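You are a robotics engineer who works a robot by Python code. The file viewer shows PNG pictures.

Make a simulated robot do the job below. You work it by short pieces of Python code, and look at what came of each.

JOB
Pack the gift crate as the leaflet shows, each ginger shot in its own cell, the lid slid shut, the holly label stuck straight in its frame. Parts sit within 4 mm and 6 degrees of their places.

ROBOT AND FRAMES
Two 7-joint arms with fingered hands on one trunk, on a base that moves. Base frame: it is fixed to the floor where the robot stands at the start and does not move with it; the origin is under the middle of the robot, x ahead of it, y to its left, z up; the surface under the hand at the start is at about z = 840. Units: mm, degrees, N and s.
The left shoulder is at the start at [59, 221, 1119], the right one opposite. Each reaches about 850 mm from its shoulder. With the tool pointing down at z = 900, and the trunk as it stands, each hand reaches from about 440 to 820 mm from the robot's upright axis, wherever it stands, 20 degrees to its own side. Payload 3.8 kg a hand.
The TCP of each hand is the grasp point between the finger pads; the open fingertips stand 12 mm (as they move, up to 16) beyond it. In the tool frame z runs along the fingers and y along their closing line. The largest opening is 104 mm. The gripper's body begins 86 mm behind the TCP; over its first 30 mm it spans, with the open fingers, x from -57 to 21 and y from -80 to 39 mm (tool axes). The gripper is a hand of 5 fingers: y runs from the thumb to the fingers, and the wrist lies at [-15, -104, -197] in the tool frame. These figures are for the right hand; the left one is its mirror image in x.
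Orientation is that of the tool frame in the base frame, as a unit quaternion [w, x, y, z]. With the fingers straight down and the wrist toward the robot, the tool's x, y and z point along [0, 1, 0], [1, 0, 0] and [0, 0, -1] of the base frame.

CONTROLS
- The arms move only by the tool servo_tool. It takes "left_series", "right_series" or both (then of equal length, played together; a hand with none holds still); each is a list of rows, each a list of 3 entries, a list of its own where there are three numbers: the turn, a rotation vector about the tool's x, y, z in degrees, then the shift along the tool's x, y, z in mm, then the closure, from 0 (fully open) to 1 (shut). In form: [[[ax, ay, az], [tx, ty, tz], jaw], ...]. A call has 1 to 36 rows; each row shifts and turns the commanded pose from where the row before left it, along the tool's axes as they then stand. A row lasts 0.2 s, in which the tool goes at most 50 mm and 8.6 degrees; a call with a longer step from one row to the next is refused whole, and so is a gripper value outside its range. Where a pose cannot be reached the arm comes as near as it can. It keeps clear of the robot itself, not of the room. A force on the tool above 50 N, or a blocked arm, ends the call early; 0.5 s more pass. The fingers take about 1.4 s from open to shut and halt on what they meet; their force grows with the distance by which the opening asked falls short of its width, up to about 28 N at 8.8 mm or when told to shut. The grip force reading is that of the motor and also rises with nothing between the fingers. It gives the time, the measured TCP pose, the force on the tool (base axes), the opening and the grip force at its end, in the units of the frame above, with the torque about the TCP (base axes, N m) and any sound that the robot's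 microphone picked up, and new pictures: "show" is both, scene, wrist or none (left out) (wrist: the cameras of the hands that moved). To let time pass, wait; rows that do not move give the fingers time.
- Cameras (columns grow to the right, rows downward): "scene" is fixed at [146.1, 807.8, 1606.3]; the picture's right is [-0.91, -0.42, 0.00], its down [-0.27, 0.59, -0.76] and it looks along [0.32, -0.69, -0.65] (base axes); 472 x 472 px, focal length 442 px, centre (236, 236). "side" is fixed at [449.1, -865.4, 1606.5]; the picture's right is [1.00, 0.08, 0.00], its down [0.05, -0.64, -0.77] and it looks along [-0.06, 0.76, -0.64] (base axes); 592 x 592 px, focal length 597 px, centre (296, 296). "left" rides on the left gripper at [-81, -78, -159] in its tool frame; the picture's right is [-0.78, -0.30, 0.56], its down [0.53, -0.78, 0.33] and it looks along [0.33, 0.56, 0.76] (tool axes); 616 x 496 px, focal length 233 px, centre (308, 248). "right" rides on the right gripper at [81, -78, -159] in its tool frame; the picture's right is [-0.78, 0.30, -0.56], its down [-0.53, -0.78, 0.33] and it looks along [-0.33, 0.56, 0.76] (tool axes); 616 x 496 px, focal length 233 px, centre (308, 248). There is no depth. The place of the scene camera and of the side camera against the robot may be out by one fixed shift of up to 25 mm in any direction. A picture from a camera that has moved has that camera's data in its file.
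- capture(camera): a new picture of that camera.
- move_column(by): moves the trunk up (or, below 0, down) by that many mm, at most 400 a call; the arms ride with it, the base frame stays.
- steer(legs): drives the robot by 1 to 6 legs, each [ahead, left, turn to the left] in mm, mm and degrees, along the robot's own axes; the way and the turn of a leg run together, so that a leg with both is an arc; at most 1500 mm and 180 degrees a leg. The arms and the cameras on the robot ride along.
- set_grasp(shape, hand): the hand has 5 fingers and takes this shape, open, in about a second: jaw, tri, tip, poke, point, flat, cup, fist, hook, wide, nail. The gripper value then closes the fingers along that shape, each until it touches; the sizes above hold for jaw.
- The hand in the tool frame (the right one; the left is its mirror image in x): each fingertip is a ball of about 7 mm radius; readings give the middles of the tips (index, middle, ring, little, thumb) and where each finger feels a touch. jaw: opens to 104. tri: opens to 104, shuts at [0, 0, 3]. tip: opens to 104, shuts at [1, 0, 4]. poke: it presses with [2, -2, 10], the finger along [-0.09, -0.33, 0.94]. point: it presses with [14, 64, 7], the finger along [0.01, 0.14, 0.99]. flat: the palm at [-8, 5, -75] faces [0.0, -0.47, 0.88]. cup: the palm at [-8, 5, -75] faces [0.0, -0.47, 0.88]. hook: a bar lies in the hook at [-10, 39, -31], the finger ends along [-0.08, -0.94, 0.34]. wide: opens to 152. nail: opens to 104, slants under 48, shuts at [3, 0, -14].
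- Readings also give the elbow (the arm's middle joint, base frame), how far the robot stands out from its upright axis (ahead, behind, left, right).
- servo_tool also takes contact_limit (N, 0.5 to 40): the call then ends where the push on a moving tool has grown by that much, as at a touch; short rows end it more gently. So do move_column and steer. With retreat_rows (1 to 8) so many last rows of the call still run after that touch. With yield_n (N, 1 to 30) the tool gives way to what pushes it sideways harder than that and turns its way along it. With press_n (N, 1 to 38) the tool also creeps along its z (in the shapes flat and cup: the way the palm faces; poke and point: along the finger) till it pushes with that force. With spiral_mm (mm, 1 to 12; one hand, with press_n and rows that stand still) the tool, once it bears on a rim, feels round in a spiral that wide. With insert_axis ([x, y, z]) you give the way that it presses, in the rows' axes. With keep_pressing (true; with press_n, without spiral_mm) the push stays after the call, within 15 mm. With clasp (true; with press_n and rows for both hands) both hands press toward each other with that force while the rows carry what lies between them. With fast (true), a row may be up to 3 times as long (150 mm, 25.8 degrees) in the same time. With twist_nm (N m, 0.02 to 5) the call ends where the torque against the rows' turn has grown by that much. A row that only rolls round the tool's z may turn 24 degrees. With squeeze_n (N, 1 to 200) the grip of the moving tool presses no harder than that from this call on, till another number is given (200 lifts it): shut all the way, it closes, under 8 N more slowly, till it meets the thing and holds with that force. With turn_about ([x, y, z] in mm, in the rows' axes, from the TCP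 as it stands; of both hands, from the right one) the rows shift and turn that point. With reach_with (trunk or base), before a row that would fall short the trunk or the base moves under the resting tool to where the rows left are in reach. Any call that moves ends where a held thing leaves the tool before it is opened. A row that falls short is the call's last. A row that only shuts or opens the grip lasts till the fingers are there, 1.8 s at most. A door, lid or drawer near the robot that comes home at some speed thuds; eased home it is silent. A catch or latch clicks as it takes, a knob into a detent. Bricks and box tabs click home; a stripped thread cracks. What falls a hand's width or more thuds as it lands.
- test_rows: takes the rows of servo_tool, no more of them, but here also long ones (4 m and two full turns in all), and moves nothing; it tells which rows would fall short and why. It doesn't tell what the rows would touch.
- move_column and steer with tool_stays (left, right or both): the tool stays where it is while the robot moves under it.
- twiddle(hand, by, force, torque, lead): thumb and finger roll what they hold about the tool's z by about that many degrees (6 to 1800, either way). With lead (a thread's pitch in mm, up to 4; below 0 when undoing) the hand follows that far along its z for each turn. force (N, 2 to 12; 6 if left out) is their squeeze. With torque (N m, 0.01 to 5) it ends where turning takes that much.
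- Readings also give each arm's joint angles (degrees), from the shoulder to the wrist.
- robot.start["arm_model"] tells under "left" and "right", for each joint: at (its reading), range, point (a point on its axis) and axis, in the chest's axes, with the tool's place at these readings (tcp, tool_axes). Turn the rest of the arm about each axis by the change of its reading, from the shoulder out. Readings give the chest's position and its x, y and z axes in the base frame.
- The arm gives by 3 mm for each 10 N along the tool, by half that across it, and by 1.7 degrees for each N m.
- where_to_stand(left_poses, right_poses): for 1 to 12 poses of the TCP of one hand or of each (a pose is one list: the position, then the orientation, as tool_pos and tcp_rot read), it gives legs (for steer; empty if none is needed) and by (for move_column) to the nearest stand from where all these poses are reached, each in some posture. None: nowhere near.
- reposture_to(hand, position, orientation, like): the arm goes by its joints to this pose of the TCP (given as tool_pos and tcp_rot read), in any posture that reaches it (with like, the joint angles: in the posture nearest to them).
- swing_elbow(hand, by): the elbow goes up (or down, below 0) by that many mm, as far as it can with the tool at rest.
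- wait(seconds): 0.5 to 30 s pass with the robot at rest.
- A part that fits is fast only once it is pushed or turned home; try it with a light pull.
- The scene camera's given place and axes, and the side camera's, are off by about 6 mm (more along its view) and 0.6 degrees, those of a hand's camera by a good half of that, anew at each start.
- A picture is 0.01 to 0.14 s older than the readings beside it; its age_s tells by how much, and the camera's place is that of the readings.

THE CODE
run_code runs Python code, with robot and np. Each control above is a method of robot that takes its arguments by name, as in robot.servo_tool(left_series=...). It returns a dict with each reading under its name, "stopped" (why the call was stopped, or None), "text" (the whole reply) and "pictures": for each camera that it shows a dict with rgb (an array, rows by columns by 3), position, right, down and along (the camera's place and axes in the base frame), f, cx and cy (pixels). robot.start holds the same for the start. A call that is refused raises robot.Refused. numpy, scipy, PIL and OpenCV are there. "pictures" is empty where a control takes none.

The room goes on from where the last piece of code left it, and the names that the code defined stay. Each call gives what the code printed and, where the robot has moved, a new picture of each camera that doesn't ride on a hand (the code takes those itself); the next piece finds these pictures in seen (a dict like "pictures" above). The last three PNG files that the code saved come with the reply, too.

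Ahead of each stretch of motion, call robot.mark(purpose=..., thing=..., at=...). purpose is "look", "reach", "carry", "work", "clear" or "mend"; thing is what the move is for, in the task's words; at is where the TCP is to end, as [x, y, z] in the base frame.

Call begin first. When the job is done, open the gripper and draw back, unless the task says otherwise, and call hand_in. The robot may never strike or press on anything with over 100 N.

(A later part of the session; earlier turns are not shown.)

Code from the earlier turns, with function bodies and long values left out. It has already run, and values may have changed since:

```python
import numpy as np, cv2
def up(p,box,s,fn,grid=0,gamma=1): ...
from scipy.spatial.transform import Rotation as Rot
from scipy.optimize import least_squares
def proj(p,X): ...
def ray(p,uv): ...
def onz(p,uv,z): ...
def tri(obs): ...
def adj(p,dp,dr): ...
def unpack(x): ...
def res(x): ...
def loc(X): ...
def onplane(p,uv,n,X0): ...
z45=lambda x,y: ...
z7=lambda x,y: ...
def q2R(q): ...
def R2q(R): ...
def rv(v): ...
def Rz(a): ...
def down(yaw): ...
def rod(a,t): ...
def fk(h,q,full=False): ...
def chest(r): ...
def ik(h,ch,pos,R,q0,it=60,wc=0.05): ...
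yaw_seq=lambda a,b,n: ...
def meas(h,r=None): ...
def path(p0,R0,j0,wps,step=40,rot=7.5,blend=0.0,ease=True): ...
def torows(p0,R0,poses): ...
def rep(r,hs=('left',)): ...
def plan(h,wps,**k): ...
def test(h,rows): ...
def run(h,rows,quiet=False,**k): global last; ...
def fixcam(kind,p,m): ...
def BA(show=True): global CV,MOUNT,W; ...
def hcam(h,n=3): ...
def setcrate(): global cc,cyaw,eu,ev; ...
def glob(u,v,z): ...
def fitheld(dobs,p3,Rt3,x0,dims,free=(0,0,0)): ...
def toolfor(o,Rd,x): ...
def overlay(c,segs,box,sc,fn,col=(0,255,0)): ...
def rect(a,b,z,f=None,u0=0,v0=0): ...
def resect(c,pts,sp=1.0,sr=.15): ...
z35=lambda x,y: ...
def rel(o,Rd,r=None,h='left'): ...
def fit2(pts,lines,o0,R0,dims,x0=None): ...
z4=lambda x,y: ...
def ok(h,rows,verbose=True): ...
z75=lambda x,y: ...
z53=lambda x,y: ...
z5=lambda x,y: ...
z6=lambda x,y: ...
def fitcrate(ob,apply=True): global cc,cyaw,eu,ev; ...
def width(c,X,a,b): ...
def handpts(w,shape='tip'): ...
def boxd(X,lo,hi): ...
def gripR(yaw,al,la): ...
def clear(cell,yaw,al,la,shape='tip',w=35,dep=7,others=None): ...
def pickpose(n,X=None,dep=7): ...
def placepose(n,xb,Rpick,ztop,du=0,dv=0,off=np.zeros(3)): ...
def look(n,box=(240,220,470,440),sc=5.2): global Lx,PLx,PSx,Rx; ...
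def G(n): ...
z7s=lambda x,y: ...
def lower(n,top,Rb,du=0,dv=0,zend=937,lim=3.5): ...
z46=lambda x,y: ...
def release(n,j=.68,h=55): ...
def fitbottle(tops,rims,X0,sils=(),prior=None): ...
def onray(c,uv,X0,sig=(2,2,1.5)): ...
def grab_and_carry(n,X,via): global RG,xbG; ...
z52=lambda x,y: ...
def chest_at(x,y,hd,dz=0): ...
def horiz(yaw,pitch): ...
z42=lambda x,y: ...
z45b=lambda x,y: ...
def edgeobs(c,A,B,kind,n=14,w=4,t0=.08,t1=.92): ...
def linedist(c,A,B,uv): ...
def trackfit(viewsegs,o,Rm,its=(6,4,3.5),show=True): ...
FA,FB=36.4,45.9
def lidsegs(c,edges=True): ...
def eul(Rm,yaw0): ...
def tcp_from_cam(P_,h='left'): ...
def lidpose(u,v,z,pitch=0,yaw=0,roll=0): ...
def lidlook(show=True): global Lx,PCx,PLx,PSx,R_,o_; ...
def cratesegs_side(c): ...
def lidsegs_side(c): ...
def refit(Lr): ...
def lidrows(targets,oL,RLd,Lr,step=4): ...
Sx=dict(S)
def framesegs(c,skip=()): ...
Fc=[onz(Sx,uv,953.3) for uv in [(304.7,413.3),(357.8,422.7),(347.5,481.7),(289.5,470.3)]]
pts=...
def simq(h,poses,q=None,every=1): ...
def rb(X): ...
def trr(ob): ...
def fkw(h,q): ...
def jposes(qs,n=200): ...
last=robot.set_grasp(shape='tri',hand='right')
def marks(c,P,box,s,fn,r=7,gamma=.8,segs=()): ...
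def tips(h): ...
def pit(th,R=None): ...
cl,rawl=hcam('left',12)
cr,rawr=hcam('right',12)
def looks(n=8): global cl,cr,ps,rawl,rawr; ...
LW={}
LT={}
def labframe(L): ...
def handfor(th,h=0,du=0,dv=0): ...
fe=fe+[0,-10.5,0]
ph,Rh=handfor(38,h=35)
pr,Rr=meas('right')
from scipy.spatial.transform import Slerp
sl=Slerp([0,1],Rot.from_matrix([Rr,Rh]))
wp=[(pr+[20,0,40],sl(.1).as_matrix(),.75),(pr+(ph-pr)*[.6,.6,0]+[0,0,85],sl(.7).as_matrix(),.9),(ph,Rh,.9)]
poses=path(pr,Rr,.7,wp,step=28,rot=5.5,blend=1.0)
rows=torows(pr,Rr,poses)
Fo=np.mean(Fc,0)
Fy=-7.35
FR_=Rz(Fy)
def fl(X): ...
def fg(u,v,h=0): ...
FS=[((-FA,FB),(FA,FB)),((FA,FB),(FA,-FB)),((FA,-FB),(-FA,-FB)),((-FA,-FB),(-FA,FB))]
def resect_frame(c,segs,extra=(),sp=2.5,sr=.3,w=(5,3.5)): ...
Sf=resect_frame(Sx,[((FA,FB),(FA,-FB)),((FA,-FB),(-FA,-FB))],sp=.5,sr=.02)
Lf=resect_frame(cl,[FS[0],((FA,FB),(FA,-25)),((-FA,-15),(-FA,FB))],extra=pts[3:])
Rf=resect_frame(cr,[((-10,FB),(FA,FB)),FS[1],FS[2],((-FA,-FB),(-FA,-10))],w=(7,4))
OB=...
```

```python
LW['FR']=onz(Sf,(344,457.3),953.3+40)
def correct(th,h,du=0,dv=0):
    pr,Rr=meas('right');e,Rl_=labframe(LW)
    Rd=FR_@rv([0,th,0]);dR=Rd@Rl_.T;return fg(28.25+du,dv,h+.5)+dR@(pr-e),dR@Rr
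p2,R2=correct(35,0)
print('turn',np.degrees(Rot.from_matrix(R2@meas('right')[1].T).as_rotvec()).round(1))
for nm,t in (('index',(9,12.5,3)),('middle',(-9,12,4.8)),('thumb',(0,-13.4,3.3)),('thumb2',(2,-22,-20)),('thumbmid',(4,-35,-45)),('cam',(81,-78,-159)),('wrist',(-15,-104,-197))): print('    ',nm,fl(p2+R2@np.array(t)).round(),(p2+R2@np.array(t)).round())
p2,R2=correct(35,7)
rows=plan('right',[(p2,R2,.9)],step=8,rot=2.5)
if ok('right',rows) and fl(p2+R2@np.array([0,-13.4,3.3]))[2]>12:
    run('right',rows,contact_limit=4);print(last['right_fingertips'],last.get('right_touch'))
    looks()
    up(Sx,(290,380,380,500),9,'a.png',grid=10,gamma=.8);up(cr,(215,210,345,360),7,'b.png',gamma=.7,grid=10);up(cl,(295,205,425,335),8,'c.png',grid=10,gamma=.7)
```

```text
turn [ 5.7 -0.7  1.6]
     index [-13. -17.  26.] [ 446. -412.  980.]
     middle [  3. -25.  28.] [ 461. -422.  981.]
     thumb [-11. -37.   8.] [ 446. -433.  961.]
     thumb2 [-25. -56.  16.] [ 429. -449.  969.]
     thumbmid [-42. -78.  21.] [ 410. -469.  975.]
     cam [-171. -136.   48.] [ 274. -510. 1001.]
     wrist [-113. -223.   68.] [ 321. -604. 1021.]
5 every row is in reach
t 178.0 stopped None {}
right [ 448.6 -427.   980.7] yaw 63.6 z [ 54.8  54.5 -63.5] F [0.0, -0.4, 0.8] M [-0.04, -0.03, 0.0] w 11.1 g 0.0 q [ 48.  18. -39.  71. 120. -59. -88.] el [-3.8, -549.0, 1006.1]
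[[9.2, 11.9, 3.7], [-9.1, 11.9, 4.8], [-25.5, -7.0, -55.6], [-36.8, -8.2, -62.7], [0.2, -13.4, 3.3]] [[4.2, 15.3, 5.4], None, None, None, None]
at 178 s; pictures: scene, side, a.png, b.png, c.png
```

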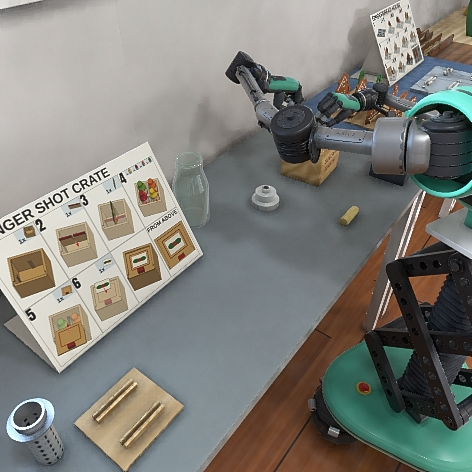

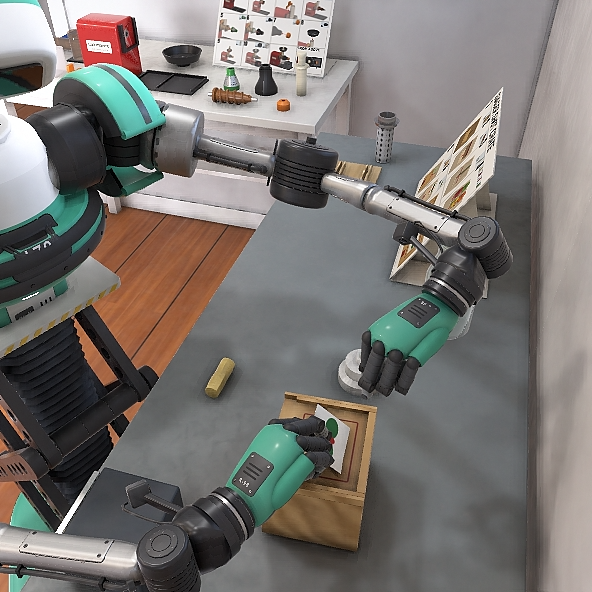

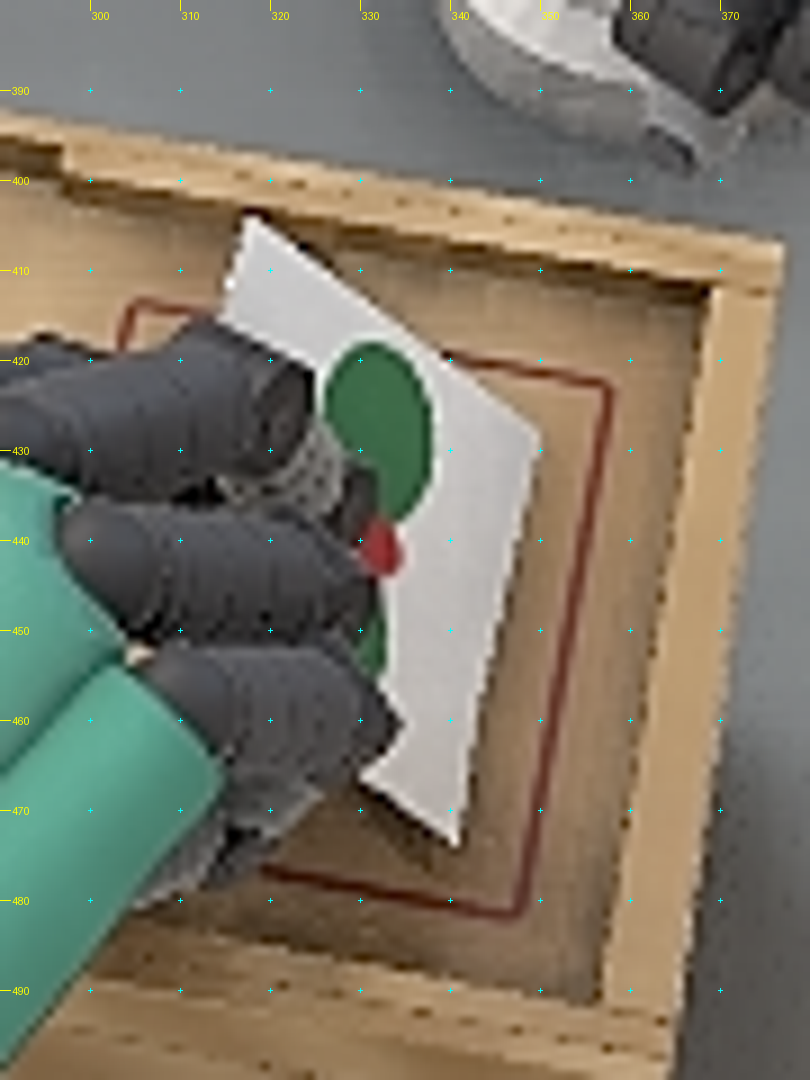

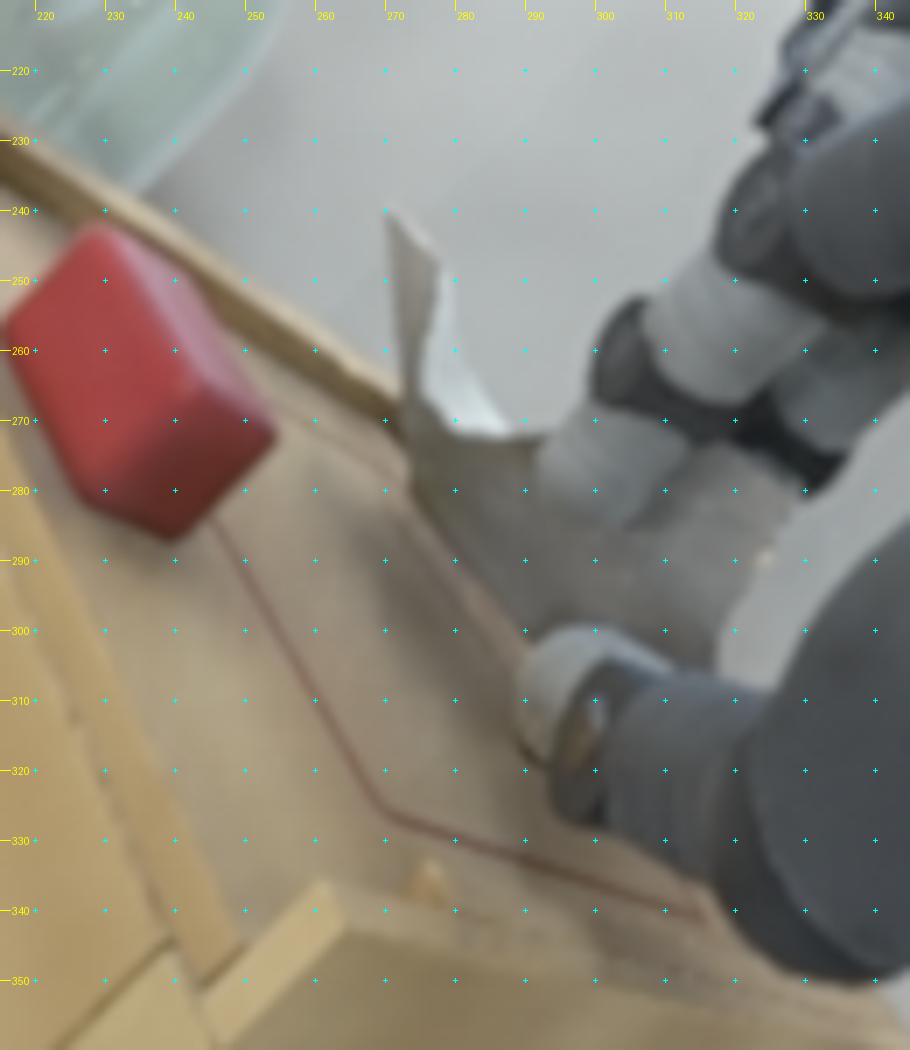

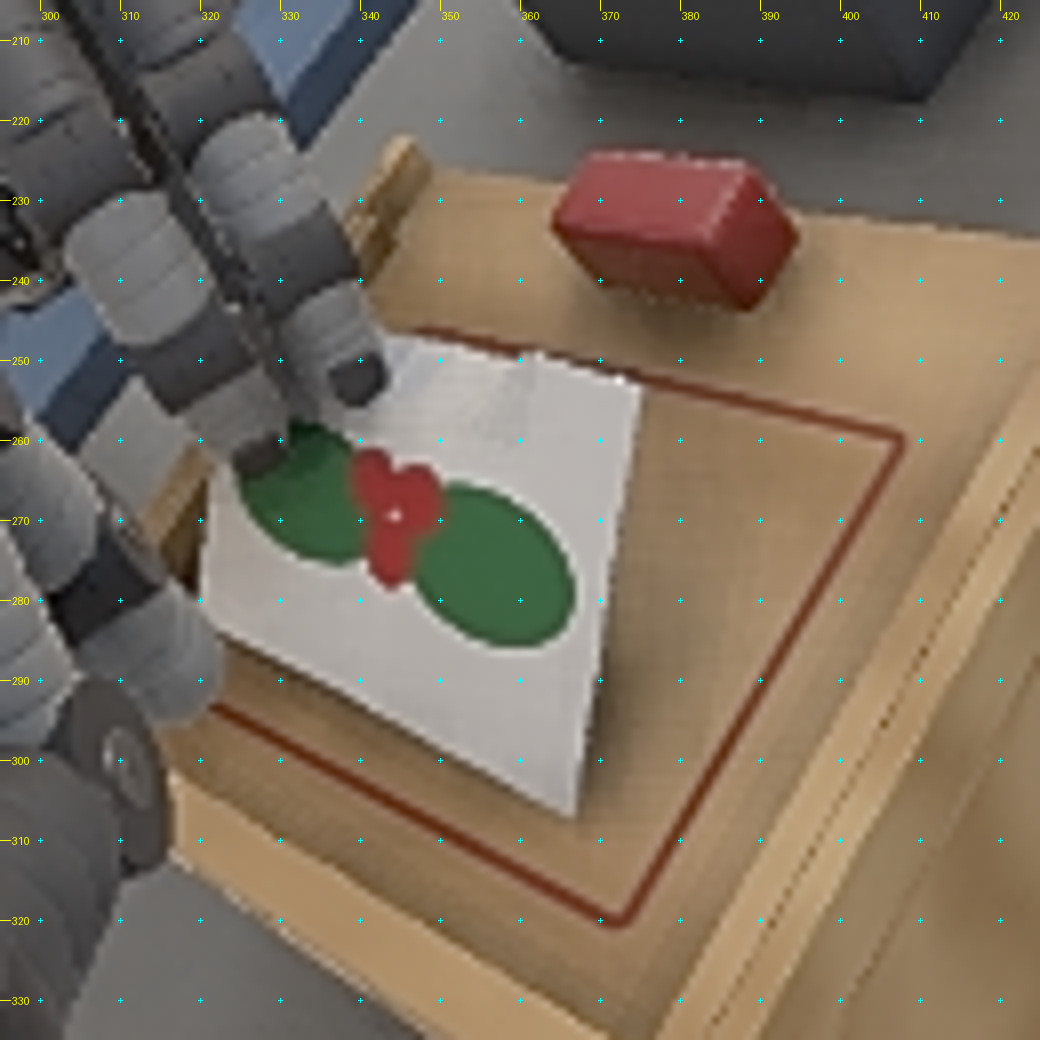

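```python
Sf['rgb']=Sx['rgb']
Lf=resect_frame(cl,[FS[0],((FA,FB),(FA,-25)),((-FA,10),(-FA,FB))],extra=pts[3:])
Rf=resect_frame(cr,[((-FA,-FB),(15,-FB)),((-FA,-FB),(-FA,-10)),((0,FB),(FA-8,FB))],w=(7,4))
OB={'NL':[(Sf,(317.6,403.3)),(Lf,(375.3,253)),(Rf,(270,239.5))],'FL':[(Sf,(350.2,428)),(Lf,(366.8,307.3)),(Rf,(273.5,279.5))],'FR':[(Sf,(340.6,474.2)),(Lf,(319.5,282.3))]}
for n,ob in OB.items():
    X=tri(ob[:2]);LW[n]=X;print(n,fl(X).round(1),[(proj(c,X)-uv).round(1).tolist() for c,uv in ob])
for a,b in (('NL','FL'),('FL','FR'),('NL','FR')): print(a,b,np.linalg.norm(LW[a]-LW[b]).round(1))
pr,Rr=meas('right')
print([fl(t).round(1) for t in tips('right')])
e,Rl_=labframe(LW);Xc=onplane(Lf,(344.3,269.3),e,Rl_[:,2]) if False else None
```

```text
resect [-1.07, 0.14, 0.89, 0.13, -0.17, -0.07] [(14, 0.03), (14, 0.01), (14, 0.02)]
resect [-0.48, 0.5, -0.61, -0.01, -0.05, -0.0] [(4, 0.01), (13, -0.0)]
NL [-17.5  37.2  36.8] [[0.1, 0.1], [0.1, -0.2], [0.6, -2.5]]
FL [27.6 33.8  2.5] [[-0.1, -0.0], [-0.1, 0.1], [0.4, 1.5]]
FR [ 26.8 -42.7   8.9] [[0.0, 0.0], [0.0, -0.0]]
NL FL 56.7
FL FR 76.8
NL FR 95.5
[array([-12.2, -17.2,  32.5]), array([  3.9, -25.6,  34.8]), array([-14.7, -82.3,  61.6]), array([ -8.7, -92.9,  67. ]), array([-10.1, -37.6,  15.2])]
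at 178 s; pictures: none, as the robot has not moved
```

```python
p2,R2=correct(42,4.0,du=0.3,dv=0.8)
print('turn',np.degrees(Rot.from_matrix(R2@meas('right')[1].T).as_rotvec()).round(1),fl(p2)-fl(meas('right')[0]))
print('thumb',fl(p2+R2@np.array([0,-13.4,3.3])),'index',fl(p2+R2@np.array([9.2,11.9,3.7])))
rows=plan('right',[(p2,R2,.9)],step=8,rot=3,ease=False)
if ok('right',rows):
    run('right',rows,contact_limit=4);print(last['right_fingertips'],last.get('right_touch'))
    looks()
    up(Sx,(290,380,380,500),9,'a.png',grid=10,gamma=.8);up(cr,(215,210,345,360),7,'b.png',gamma=.7,grid=10);up(cl,(295,205,425,335),8,'c.png',grid=10,gamma=.7)
```

```text
turn [5.4 4.  0.4] [ 3.3  3.2 -0.8]
thumb [ -7.6 -33.5  14.1] index [ -8.5 -14.6  33.2]
3 every row is in reach
t 179.2 stopped None {}
right [ 451.9 -424.2  980.1] yaw 56.6 z [ 50.   61.1 -61.4] F [-0.4, -0.5, -0.8] M [-0.04, 0.0, 0.0] w 10.3 g 0.1 q [ 50.  17. -40.  67. 123. -60. -86.] el [5.4, -549.3, 1008.9]
[[8.4, 13.1, 3.2], [-9.1, 11.9, 4.8], [-25.5, -7.0, -55.6], [-36.8, -8.2, -62.7], [0.2, -13.4, 3.3]] [[4.3, 15.6, 6.0], None, None, None, None]
at 180 s; pictures: scene, side, a.png, b.png, c.png
```

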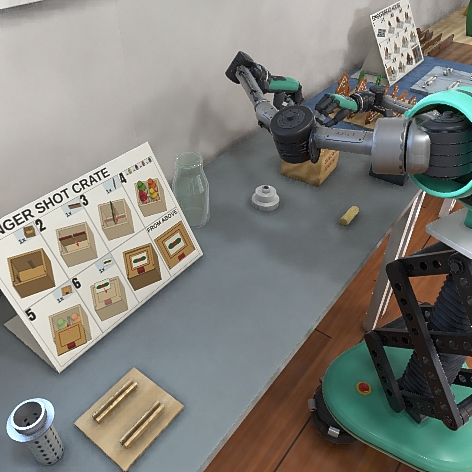

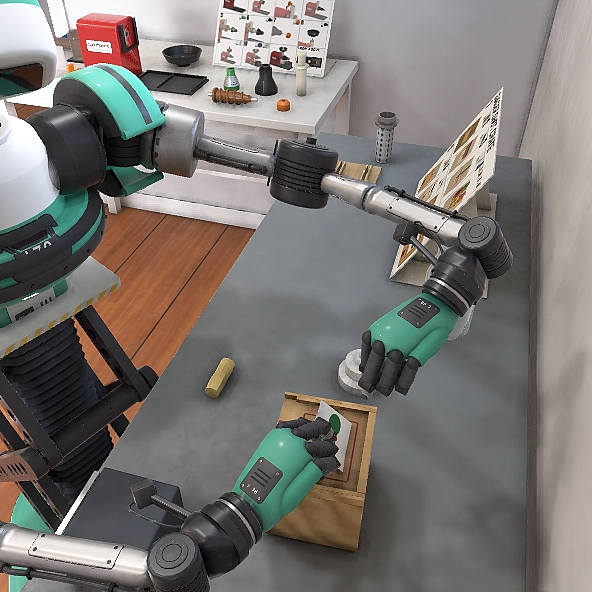

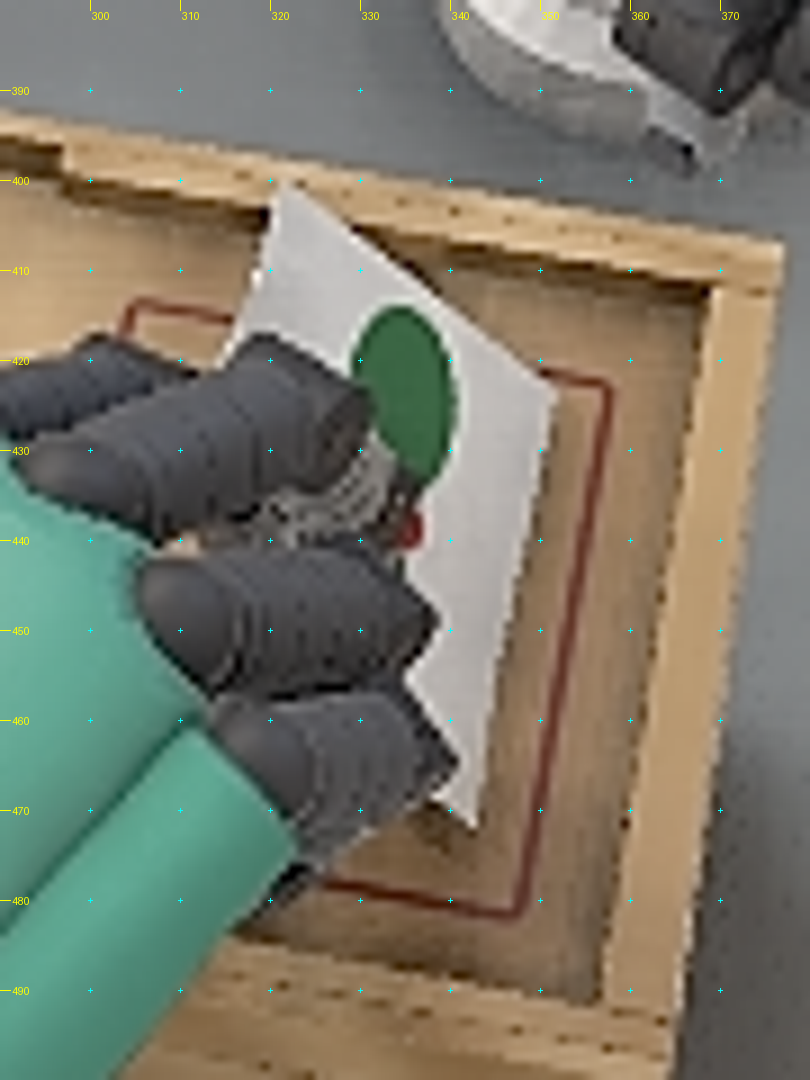

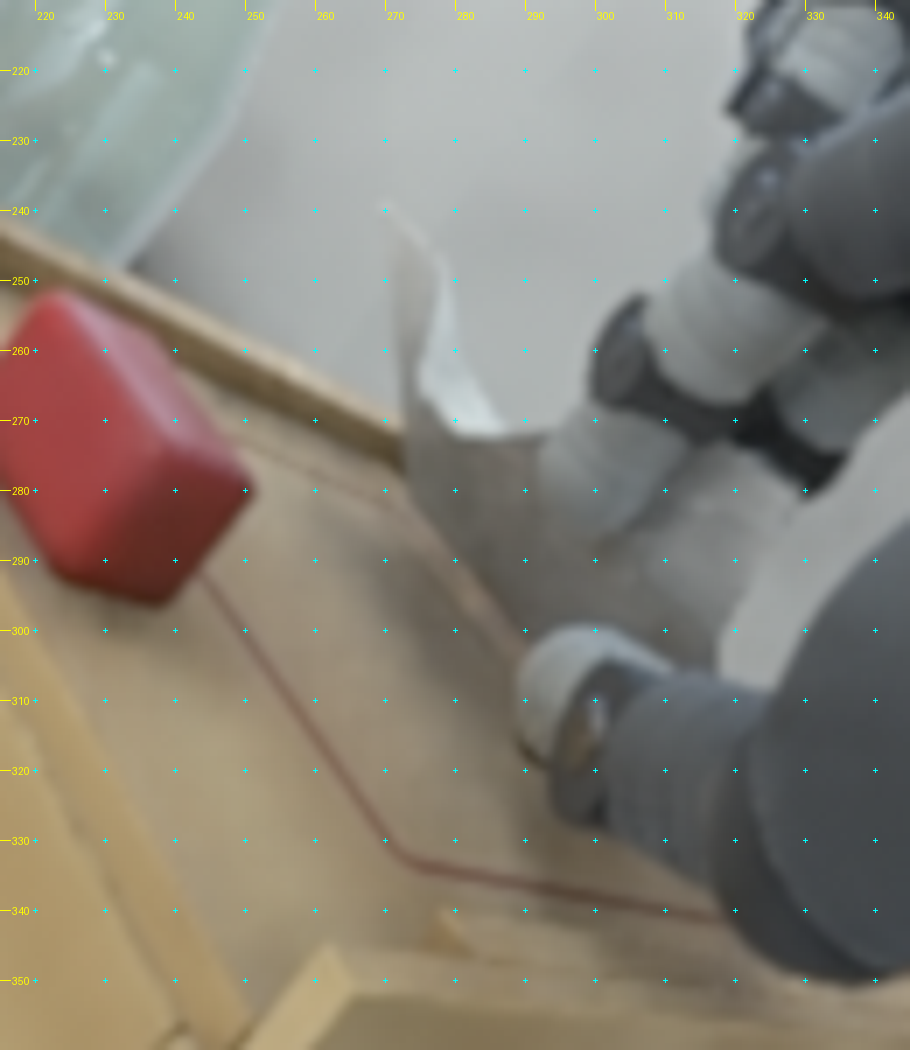

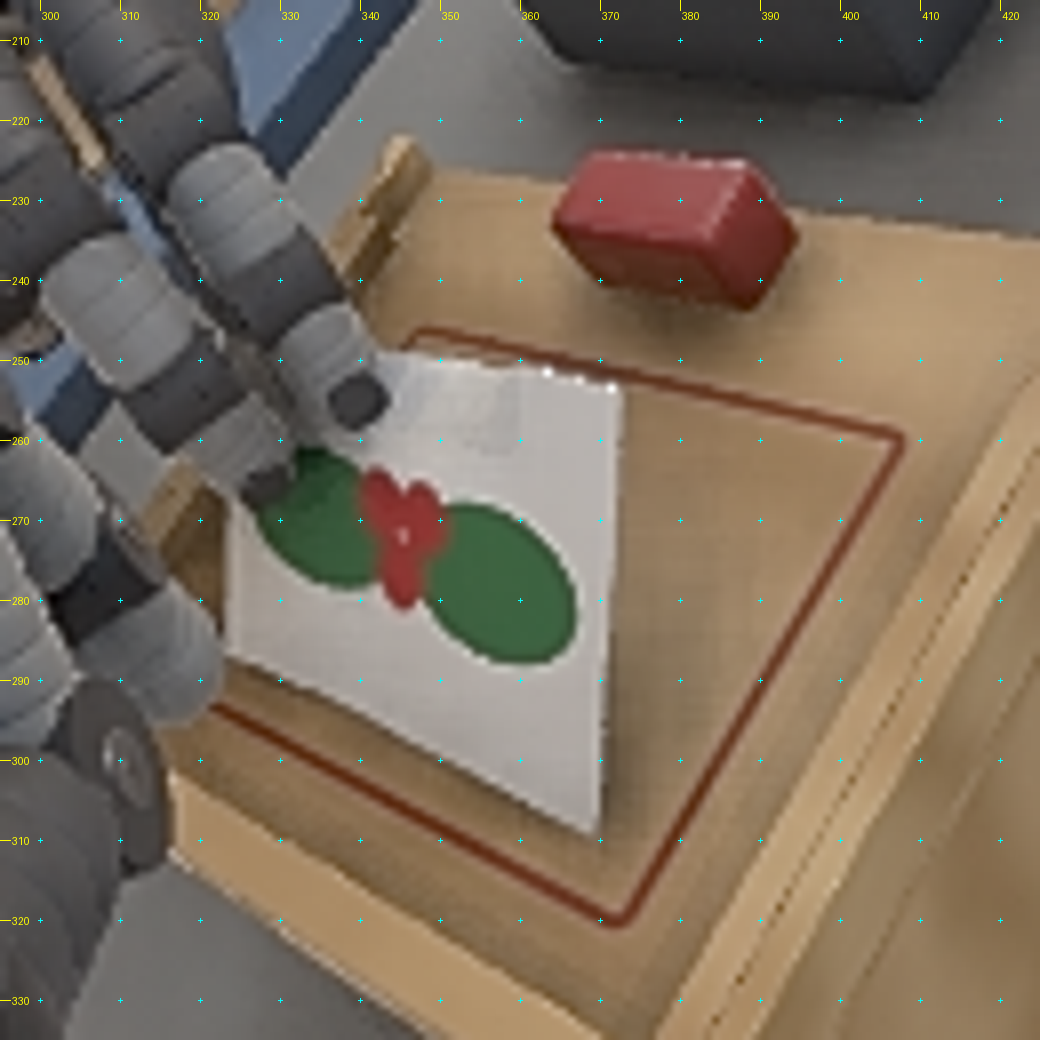

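```python
Sf['rgb']=Sx['rgb']
Lf=resect_frame(cl,[FS[0],((FA,FB),(FA,-25)),((-FA,10),(-FA,FB))],extra=pts[3:])
OB={'NL':[(Sf,(321.2,399.8)),(Lf,(372.8,253.6))],'FL':[(Sf,(352,423.2)),(Lf,(369.9,309.8))],'FR':[(Sf,(342.5,472.2)),(Lf,(323,286.7))]}
def solveL(OB):
    for n,ob in OB.items():
        X=tri(ob[:2]);LW[n]=X;print(n,fl(X).round(1),[(proj(c,X)-uv).round(1).tolist() for c,uv in ob])
    for a,b in (('NL','FL'),('FL','FR'),('NL','FR')): print(a,b,np.linalg.norm(LW[a]-LW[b]).round(1))
solveL(OB)
print([fl(t).round(1).tolist() for t in tips('right')])
print([fl(t).round(1).tolist() for t in tips('left')])
```

```text
resect [-1.13, 0.2, 0.86, 0.12, -0.18, -0.08] [(14, 0.03), (14, 0.01), (14, 0.02)]
NL [-13.5  39.8  41.9] [[0.0, 0.0], [0.0, -0.0]]
FL [28.9 40.4  4.8] [[-0.1, -0.0], [-0.1, 0.1]]
FR [ 28.8 -36.9   5. ] [[0.4, 0.1], [0.2, -0.3]]
NL FL 56.4
FL FR 77.2
NL FR 95.0
[[-8.2, -14.7, 34.7], [7.4, -22.9, 33.7], [-8.8, -82.0, 56.7], [-2.3, -93.0, 60.7], [-8.2, -33.3, 14.2]]
[[43.5, 35.6, 73.8], [64.3, 45.6, 119.0], [81.5, 40.7, 125.2], [93.7, 35.7, 132.0], [51.5, 52.8, 113.7]]
at 180 s; pictures: none, as the robot has not moved
```

```python
pr,Rr=meas('right')
w1=pr+FR_@np.array([-.3,-1.7,-2.0]);w2=pr+FR_@np.array([-.3,-1.7,-5.2])
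rows=torows(pr,Rr,[(w1,Rr,.9),(w2,Rr,.9)])
if ok('right',rows):
    run('right',rows,contact_limit=3);print(last['right_fingertips'],last.get('right_touch'))
    looks()
    up(Sx,(290,380,380,500),9,'a.png',grid=10,gamma=.8);up(cr,(215,210,345,360),7,'b.png',gamma=.7,grid=10);up(cl,(295,205,425,335),8,'c.png',grid=10,gamma=.7)
```

```text
2 every row is in reach
t 180.4 stopped None {}
right [ 451.6 -424.6  976. ] yaw 56.6 z [ 50.   61.1 -61.4] F [-0.5, 0.0, -0.6] M [0.01, -0.01, 0.02] w 10.3 g 0.0 q [ 49.  16. -40.  66. 123. -61. -86.] el [5.2, -545.5, 1010.5]
[[8.4, 13.1, 3.2], [-9.1, 11.9, 4.8], [-25.5, -7.0, -55.6], [-36.8, -8.2, -62.7], [0.2, -13.4, 3.3]] [[4.3, 15.8, 6.2], None, None, None, None]
at 180 s; pictures: scene, side, a.png, b.png, c.png
```

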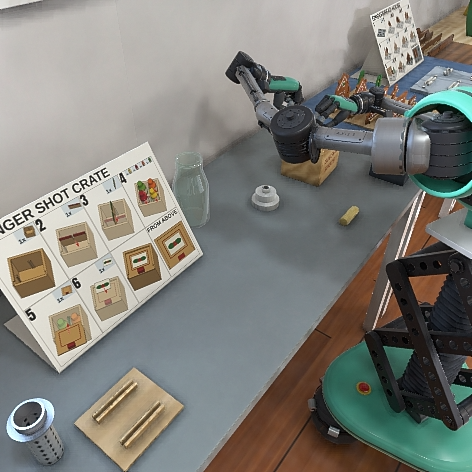

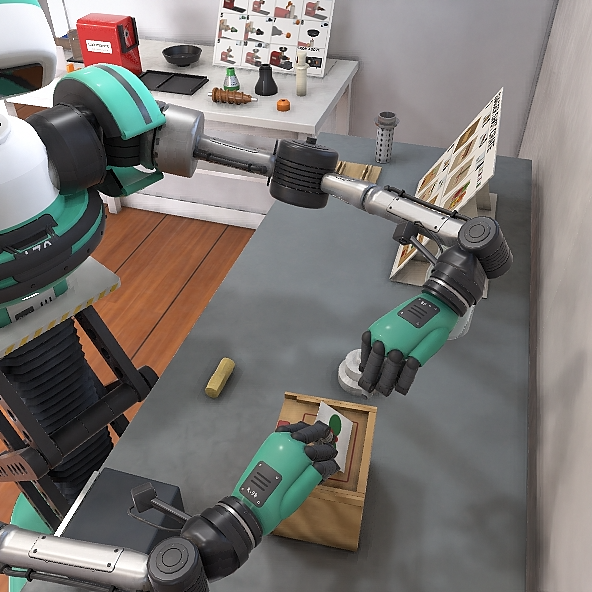

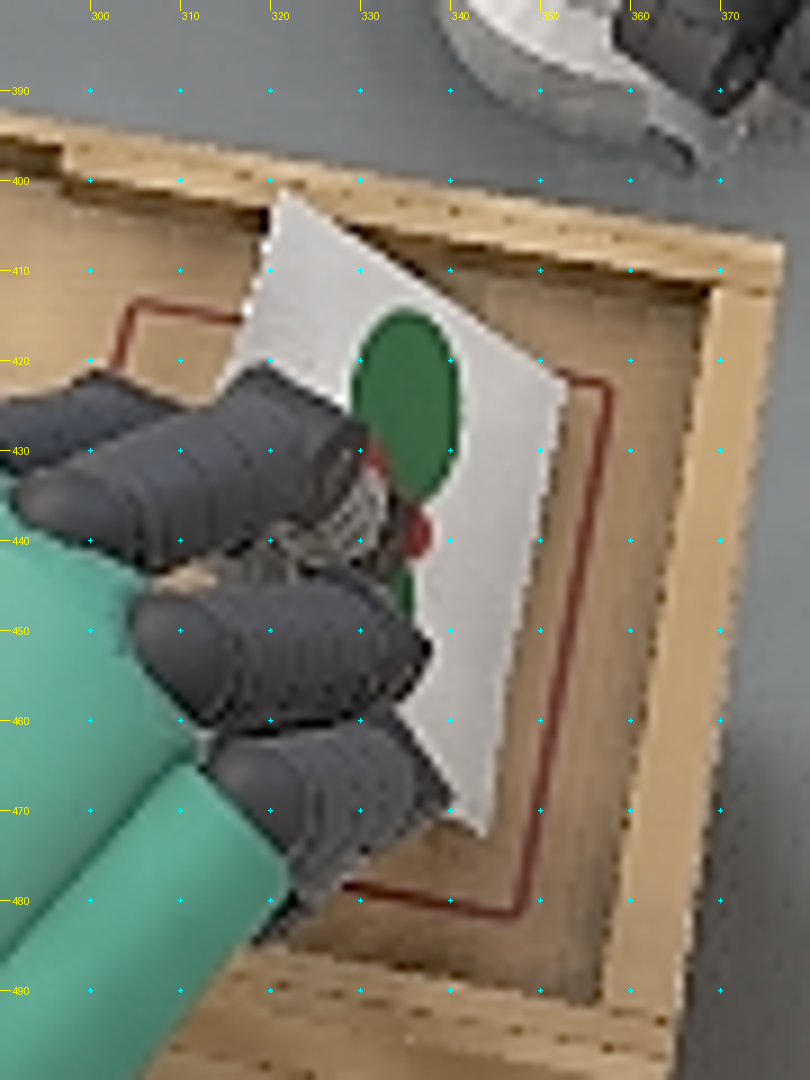

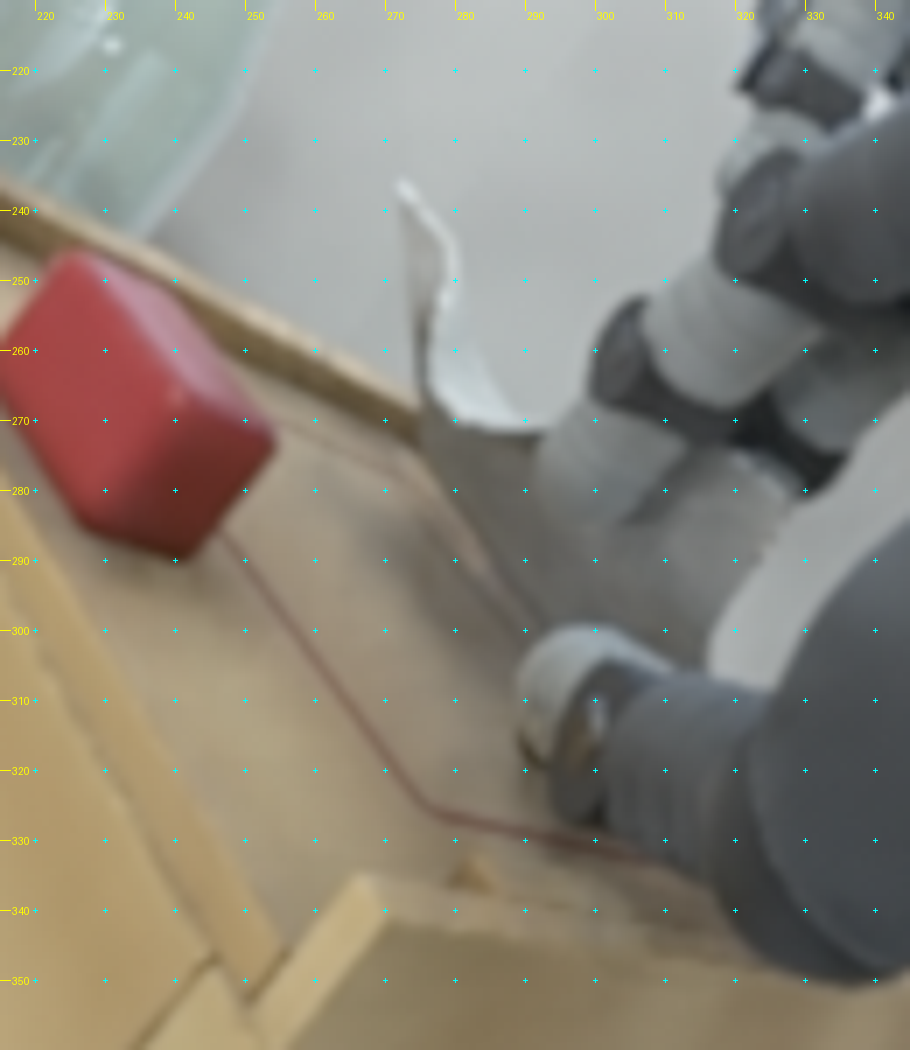

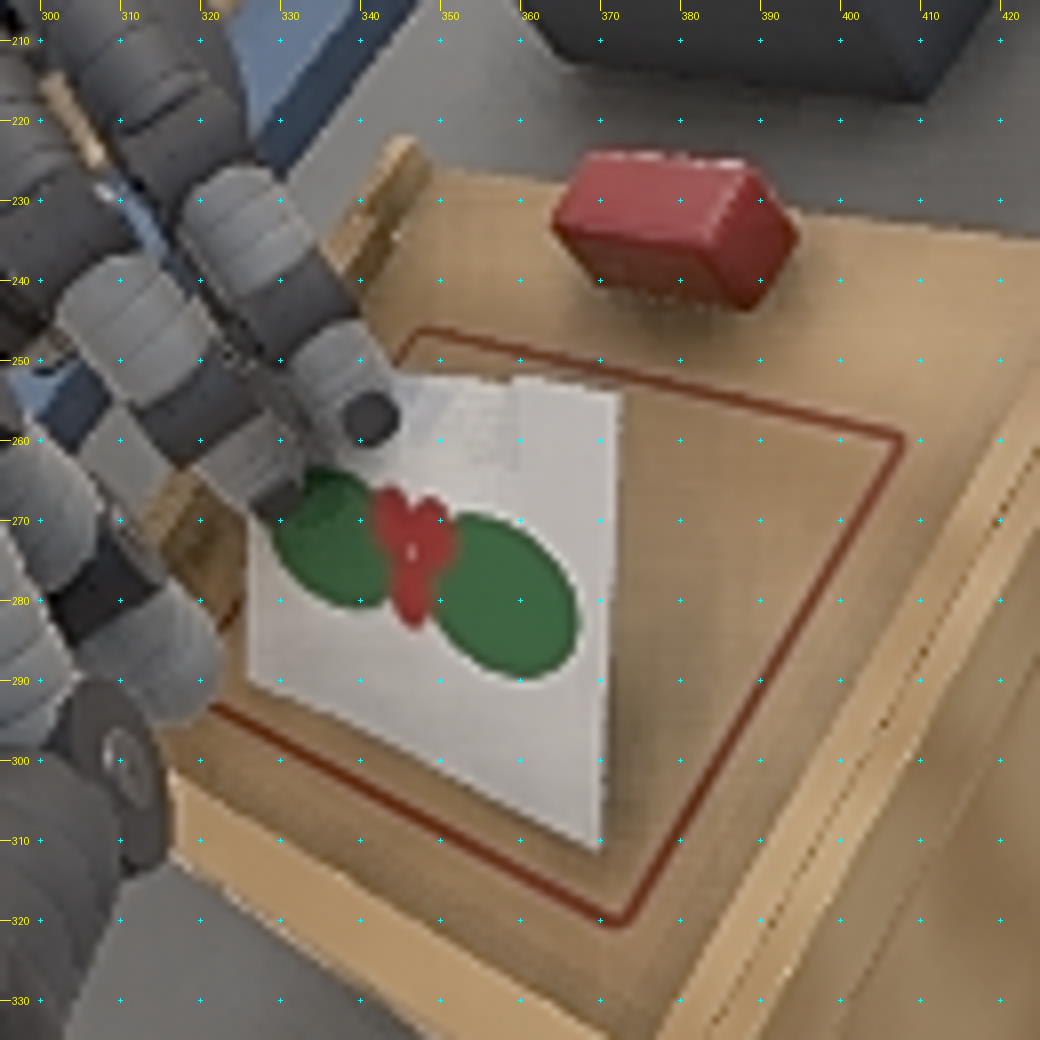

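```python
Sf['rgb']=Sx['rgb']
Lf=resect_frame(cl,[FS[0],((FA,FB),(FA,-25)),((-FA,-FB+5),(-FA,FB))],extra=pts[3:])
OB={'NL':[(Sf,(321.2,400.5)),(Lf,(372.8,254.3))],'FL':[(Sf,(353.3,422.5)),(Lf,(369.9,311.8))],'FR':[(Sf,(343.9,473))  ,(Lf,(325.8,289.7))]}
solveL(OB)
print([fl(t).round(1).tolist() for t in tips('right')])
for n in ('FL','FR'): print(n,[fl(onz(c,uv,954.3)).round(1) for c,uv in OB[n]])
```

```text
resect [-0.87, 0.27, 0.8, 0.18, -0.16, -0.06] [(14, 0.02), (14, 0.01), (14, 0.03)]
NL [-13.4  39.4  41. ] [[0.1, 0.0], [0.0, -0.1]]
FL [30.5 41.6  5. ] [[-0.0, -0.0], [-0.0, 0.0]]
FR [ 30.1 -34.6   0.6] [[0.1, 0.0], [0.0, -0.1]]
NL FL 56.8
FL FR 76.4
NL FR 94.8
[[-8.4, -15.1, 30.6], [7.1, -23.4, 29.6], [-9.0, -82.4, 52.6], [-2.5, -93.4, 56.6], [-8.4, -33.7, 10.1]]
FL [array([30.4, 44.8,  1. ]), array([29.8, 38.6,  1. ])]
FR [array([ 30. , -34.9,   1. ]), array([ 30.2, -34.1,   1. ])]
at 180 s; pictures: none, as the robot has not moved
```

```python
e,Rl_=labframe(LW);th=np.degrees(np.arcsin(-Rl_[2,0]));print(th)
p2,R2=correct(th,1.3,du=0.5,dv=0)
pr,Rr=meas('right')
print('turn',np.degrees(Rot.from_matrix(R2@Rr.T).as_rotvec()).round(1),fl(p2)-fl(pr),'thumb',fl(p2+R2@np.array([0,-13.4,3.3])))
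mid_=(pr+p2)/2+[0,0,1.0];Rm_=Slerp([0,1],Rot.from_matrix([Rr,R2]))(.6).as_matrix()
rows=torows(pr,Rr,[(mid_,Rm_,.9),(p2,R2,.9)])
if ok('right',rows):
    run('right',rows,contact_limit=3);print(last['right_fingertips'],last.get('right_touch'))
    looks()
    up(Sx,(290,380,380,500),9,'a.png',grid=10,gamma=.8);up(cr,(215,210,345,360),7,'b.png',gamma=.7,grid=10);up(cl,(295,205,425,335),8,'c.png',grid=10,gamma=.7)
```

```text
39.31609798406603
turn [-3.3  0.4  0.4] [-1.4 -2.5  0.8] thumb [ -9.5 -37.1  11.2]
2 every row is in reach
t 181.3 stopped None {}
right [ 450.2 -428.   975.6] yaw 58.6 z [ 49.3  57.6 -65.2] F [-0.2, 0.1, 0.1] M [0.02, -0.02, 0.0] w 11.2 g 0.0 q [ 51.  18. -41.  67. 121. -61. -85.] el [8.0, -550.6, 1013.5]
[[9.3, 11.7, 3.6], [-9.1, 11.9, 4.8], [-25.5, -7.0, -55.6], [-36.8, -8.2, -62.7], [0.2, -13.4, 3.3]] [[4.3, 14.2, 4.7], None, None, None, None]
at 181 s; pictures: scene, side, a.png, b.png, c.png
```

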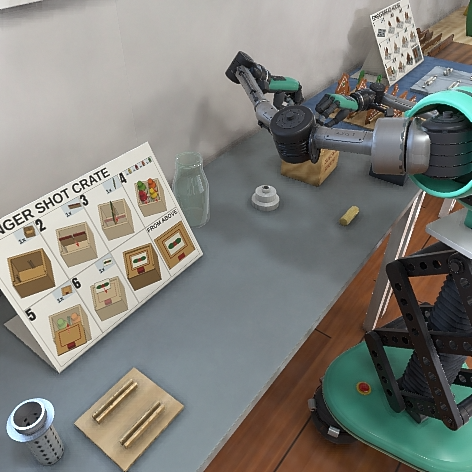

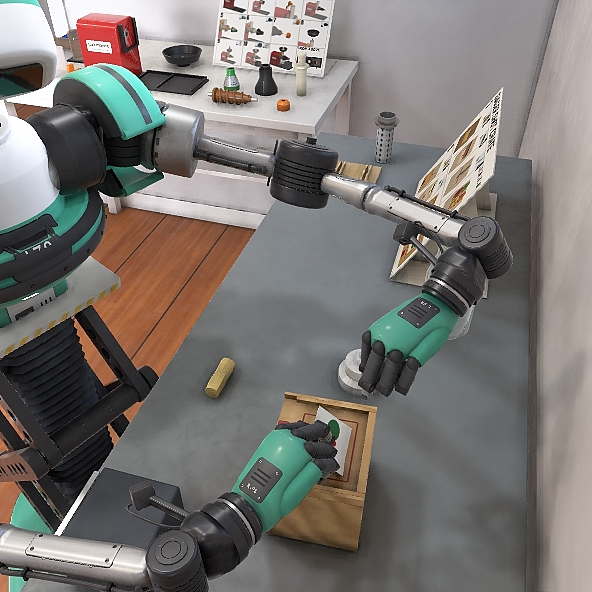

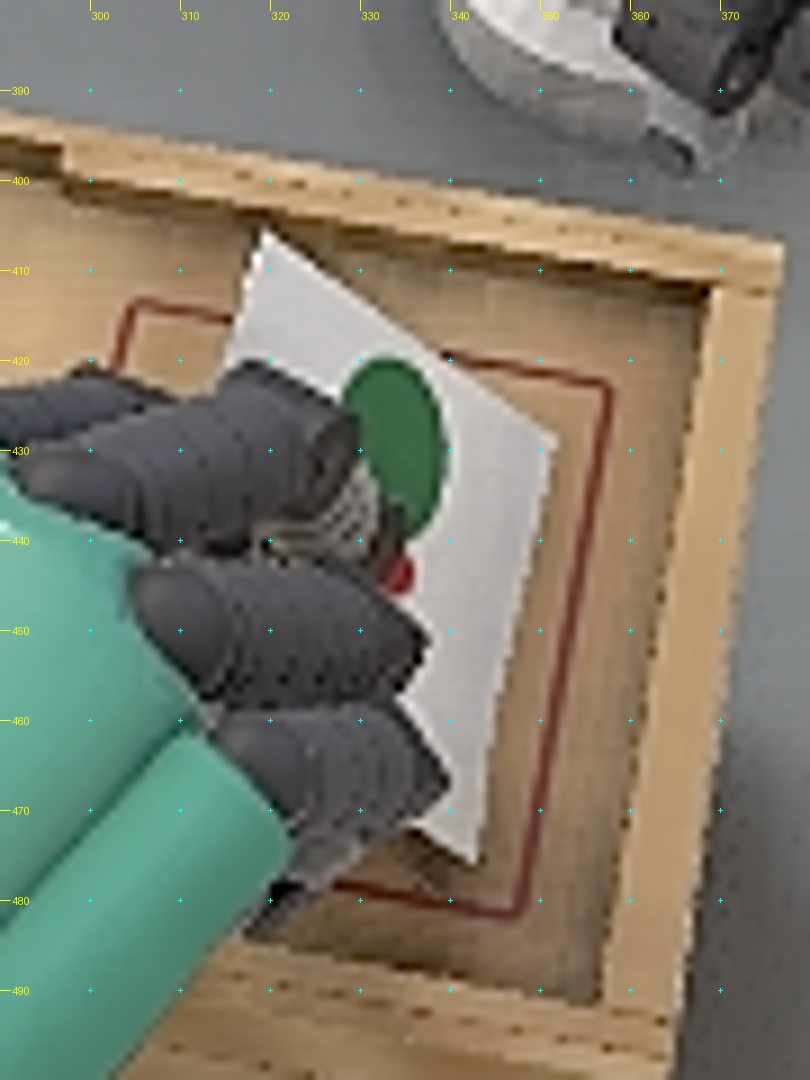

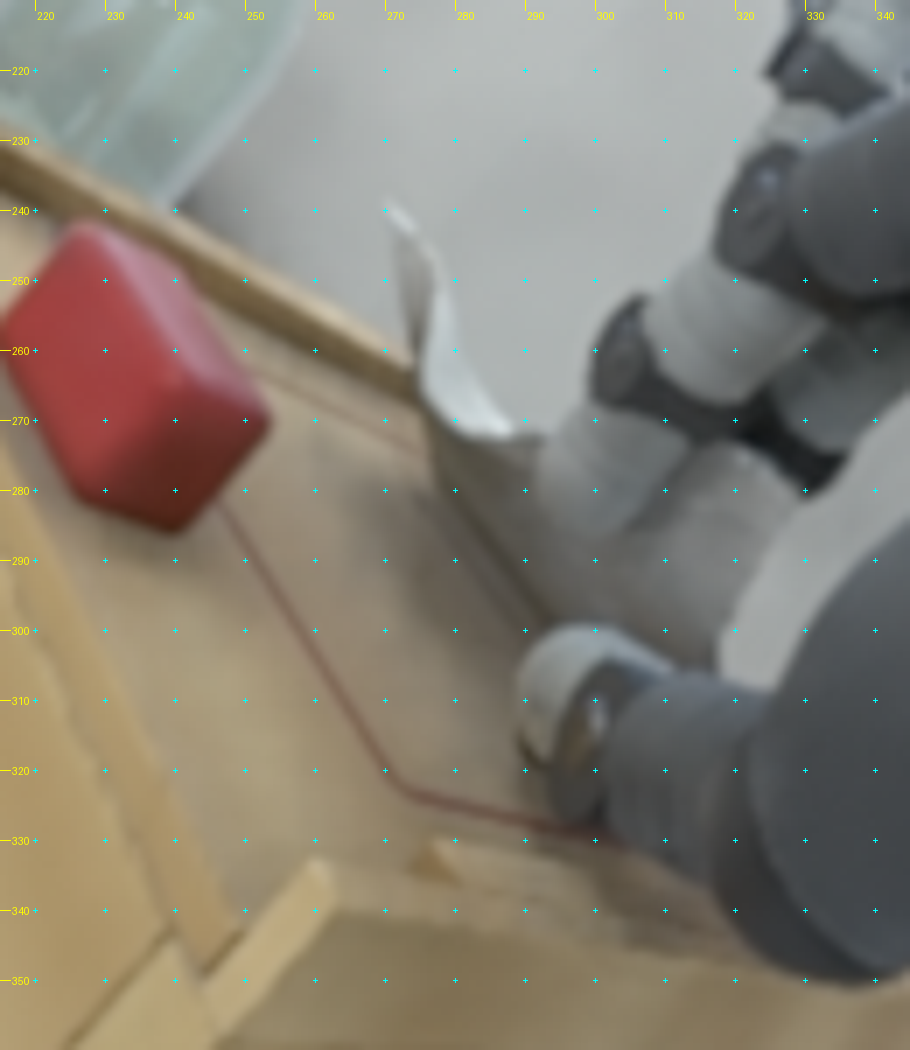

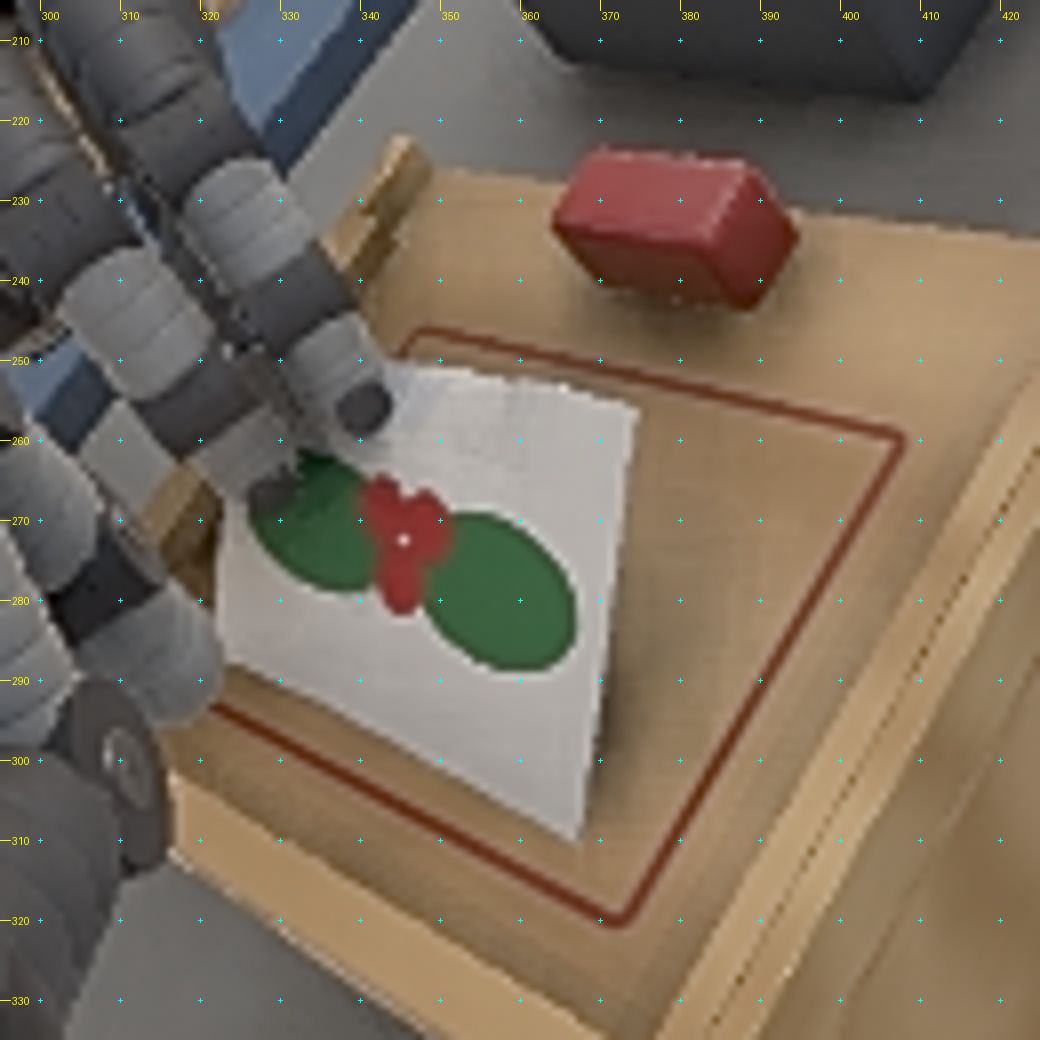

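```python
Sf['rgb']=Sx['rgb']
Lf=resect_frame(cl,[FS[0],((FA,FB),(FA,-25)),((-FA,-FB+5),(-FA,FB))],extra=pts[3:])
OB={'NL':[(Sf,(319,405.3)),(Lf,(374.8,256.3))],'FL':[(Sf,(352,428.6)),(Lf,(367.3,310.5))],'FR':[(Sf,(342.6,476.2))  ,(Lf,(321.2,286.7))]}
solveL(OB)
print([fl(t).round(1).tolist() for t in tips('right')])
for n in ('FL','FR'): print(n,[fl(onz(c,uv,954.)).round(1) for c,uv in OB[n]])
```

```text
resect [-0.81, 0.23, 0.74, 0.2, -0.17, -0.05] [(14, 0.02), (14, 0.0), (14, 0.01)]
NL [-15.3  36.5  34.1] [[0.3, 0.1], [0.2, -0.3]]
FL [30.  34.8  0.6] [[-0.1, -0.0], [-0.1, 0.1]]
FR [ 29.6 -41.5   3.7] [[0.3, 0.1], [0.1, -0.2]]
NL FL 56.3
FL FR 76.4
NL FR 95.0
[[-10.4, -18.4, 28.0], [6.1, -26.5, 28.9], [-9.7, -84.1, 55.3], [-3.2, -94.8, 59.9], [-9.3, -38.0, 10.0]]
FL [array([30.1, 34.7,  0.7]), array([29.9, 34.9,  0.7])]
FR [array([ 29.1, -39.5,   0.7]), array([ 29.5, -45. ,   0.7])]
at 181 s; pictures: none, as the robot has not moved
```

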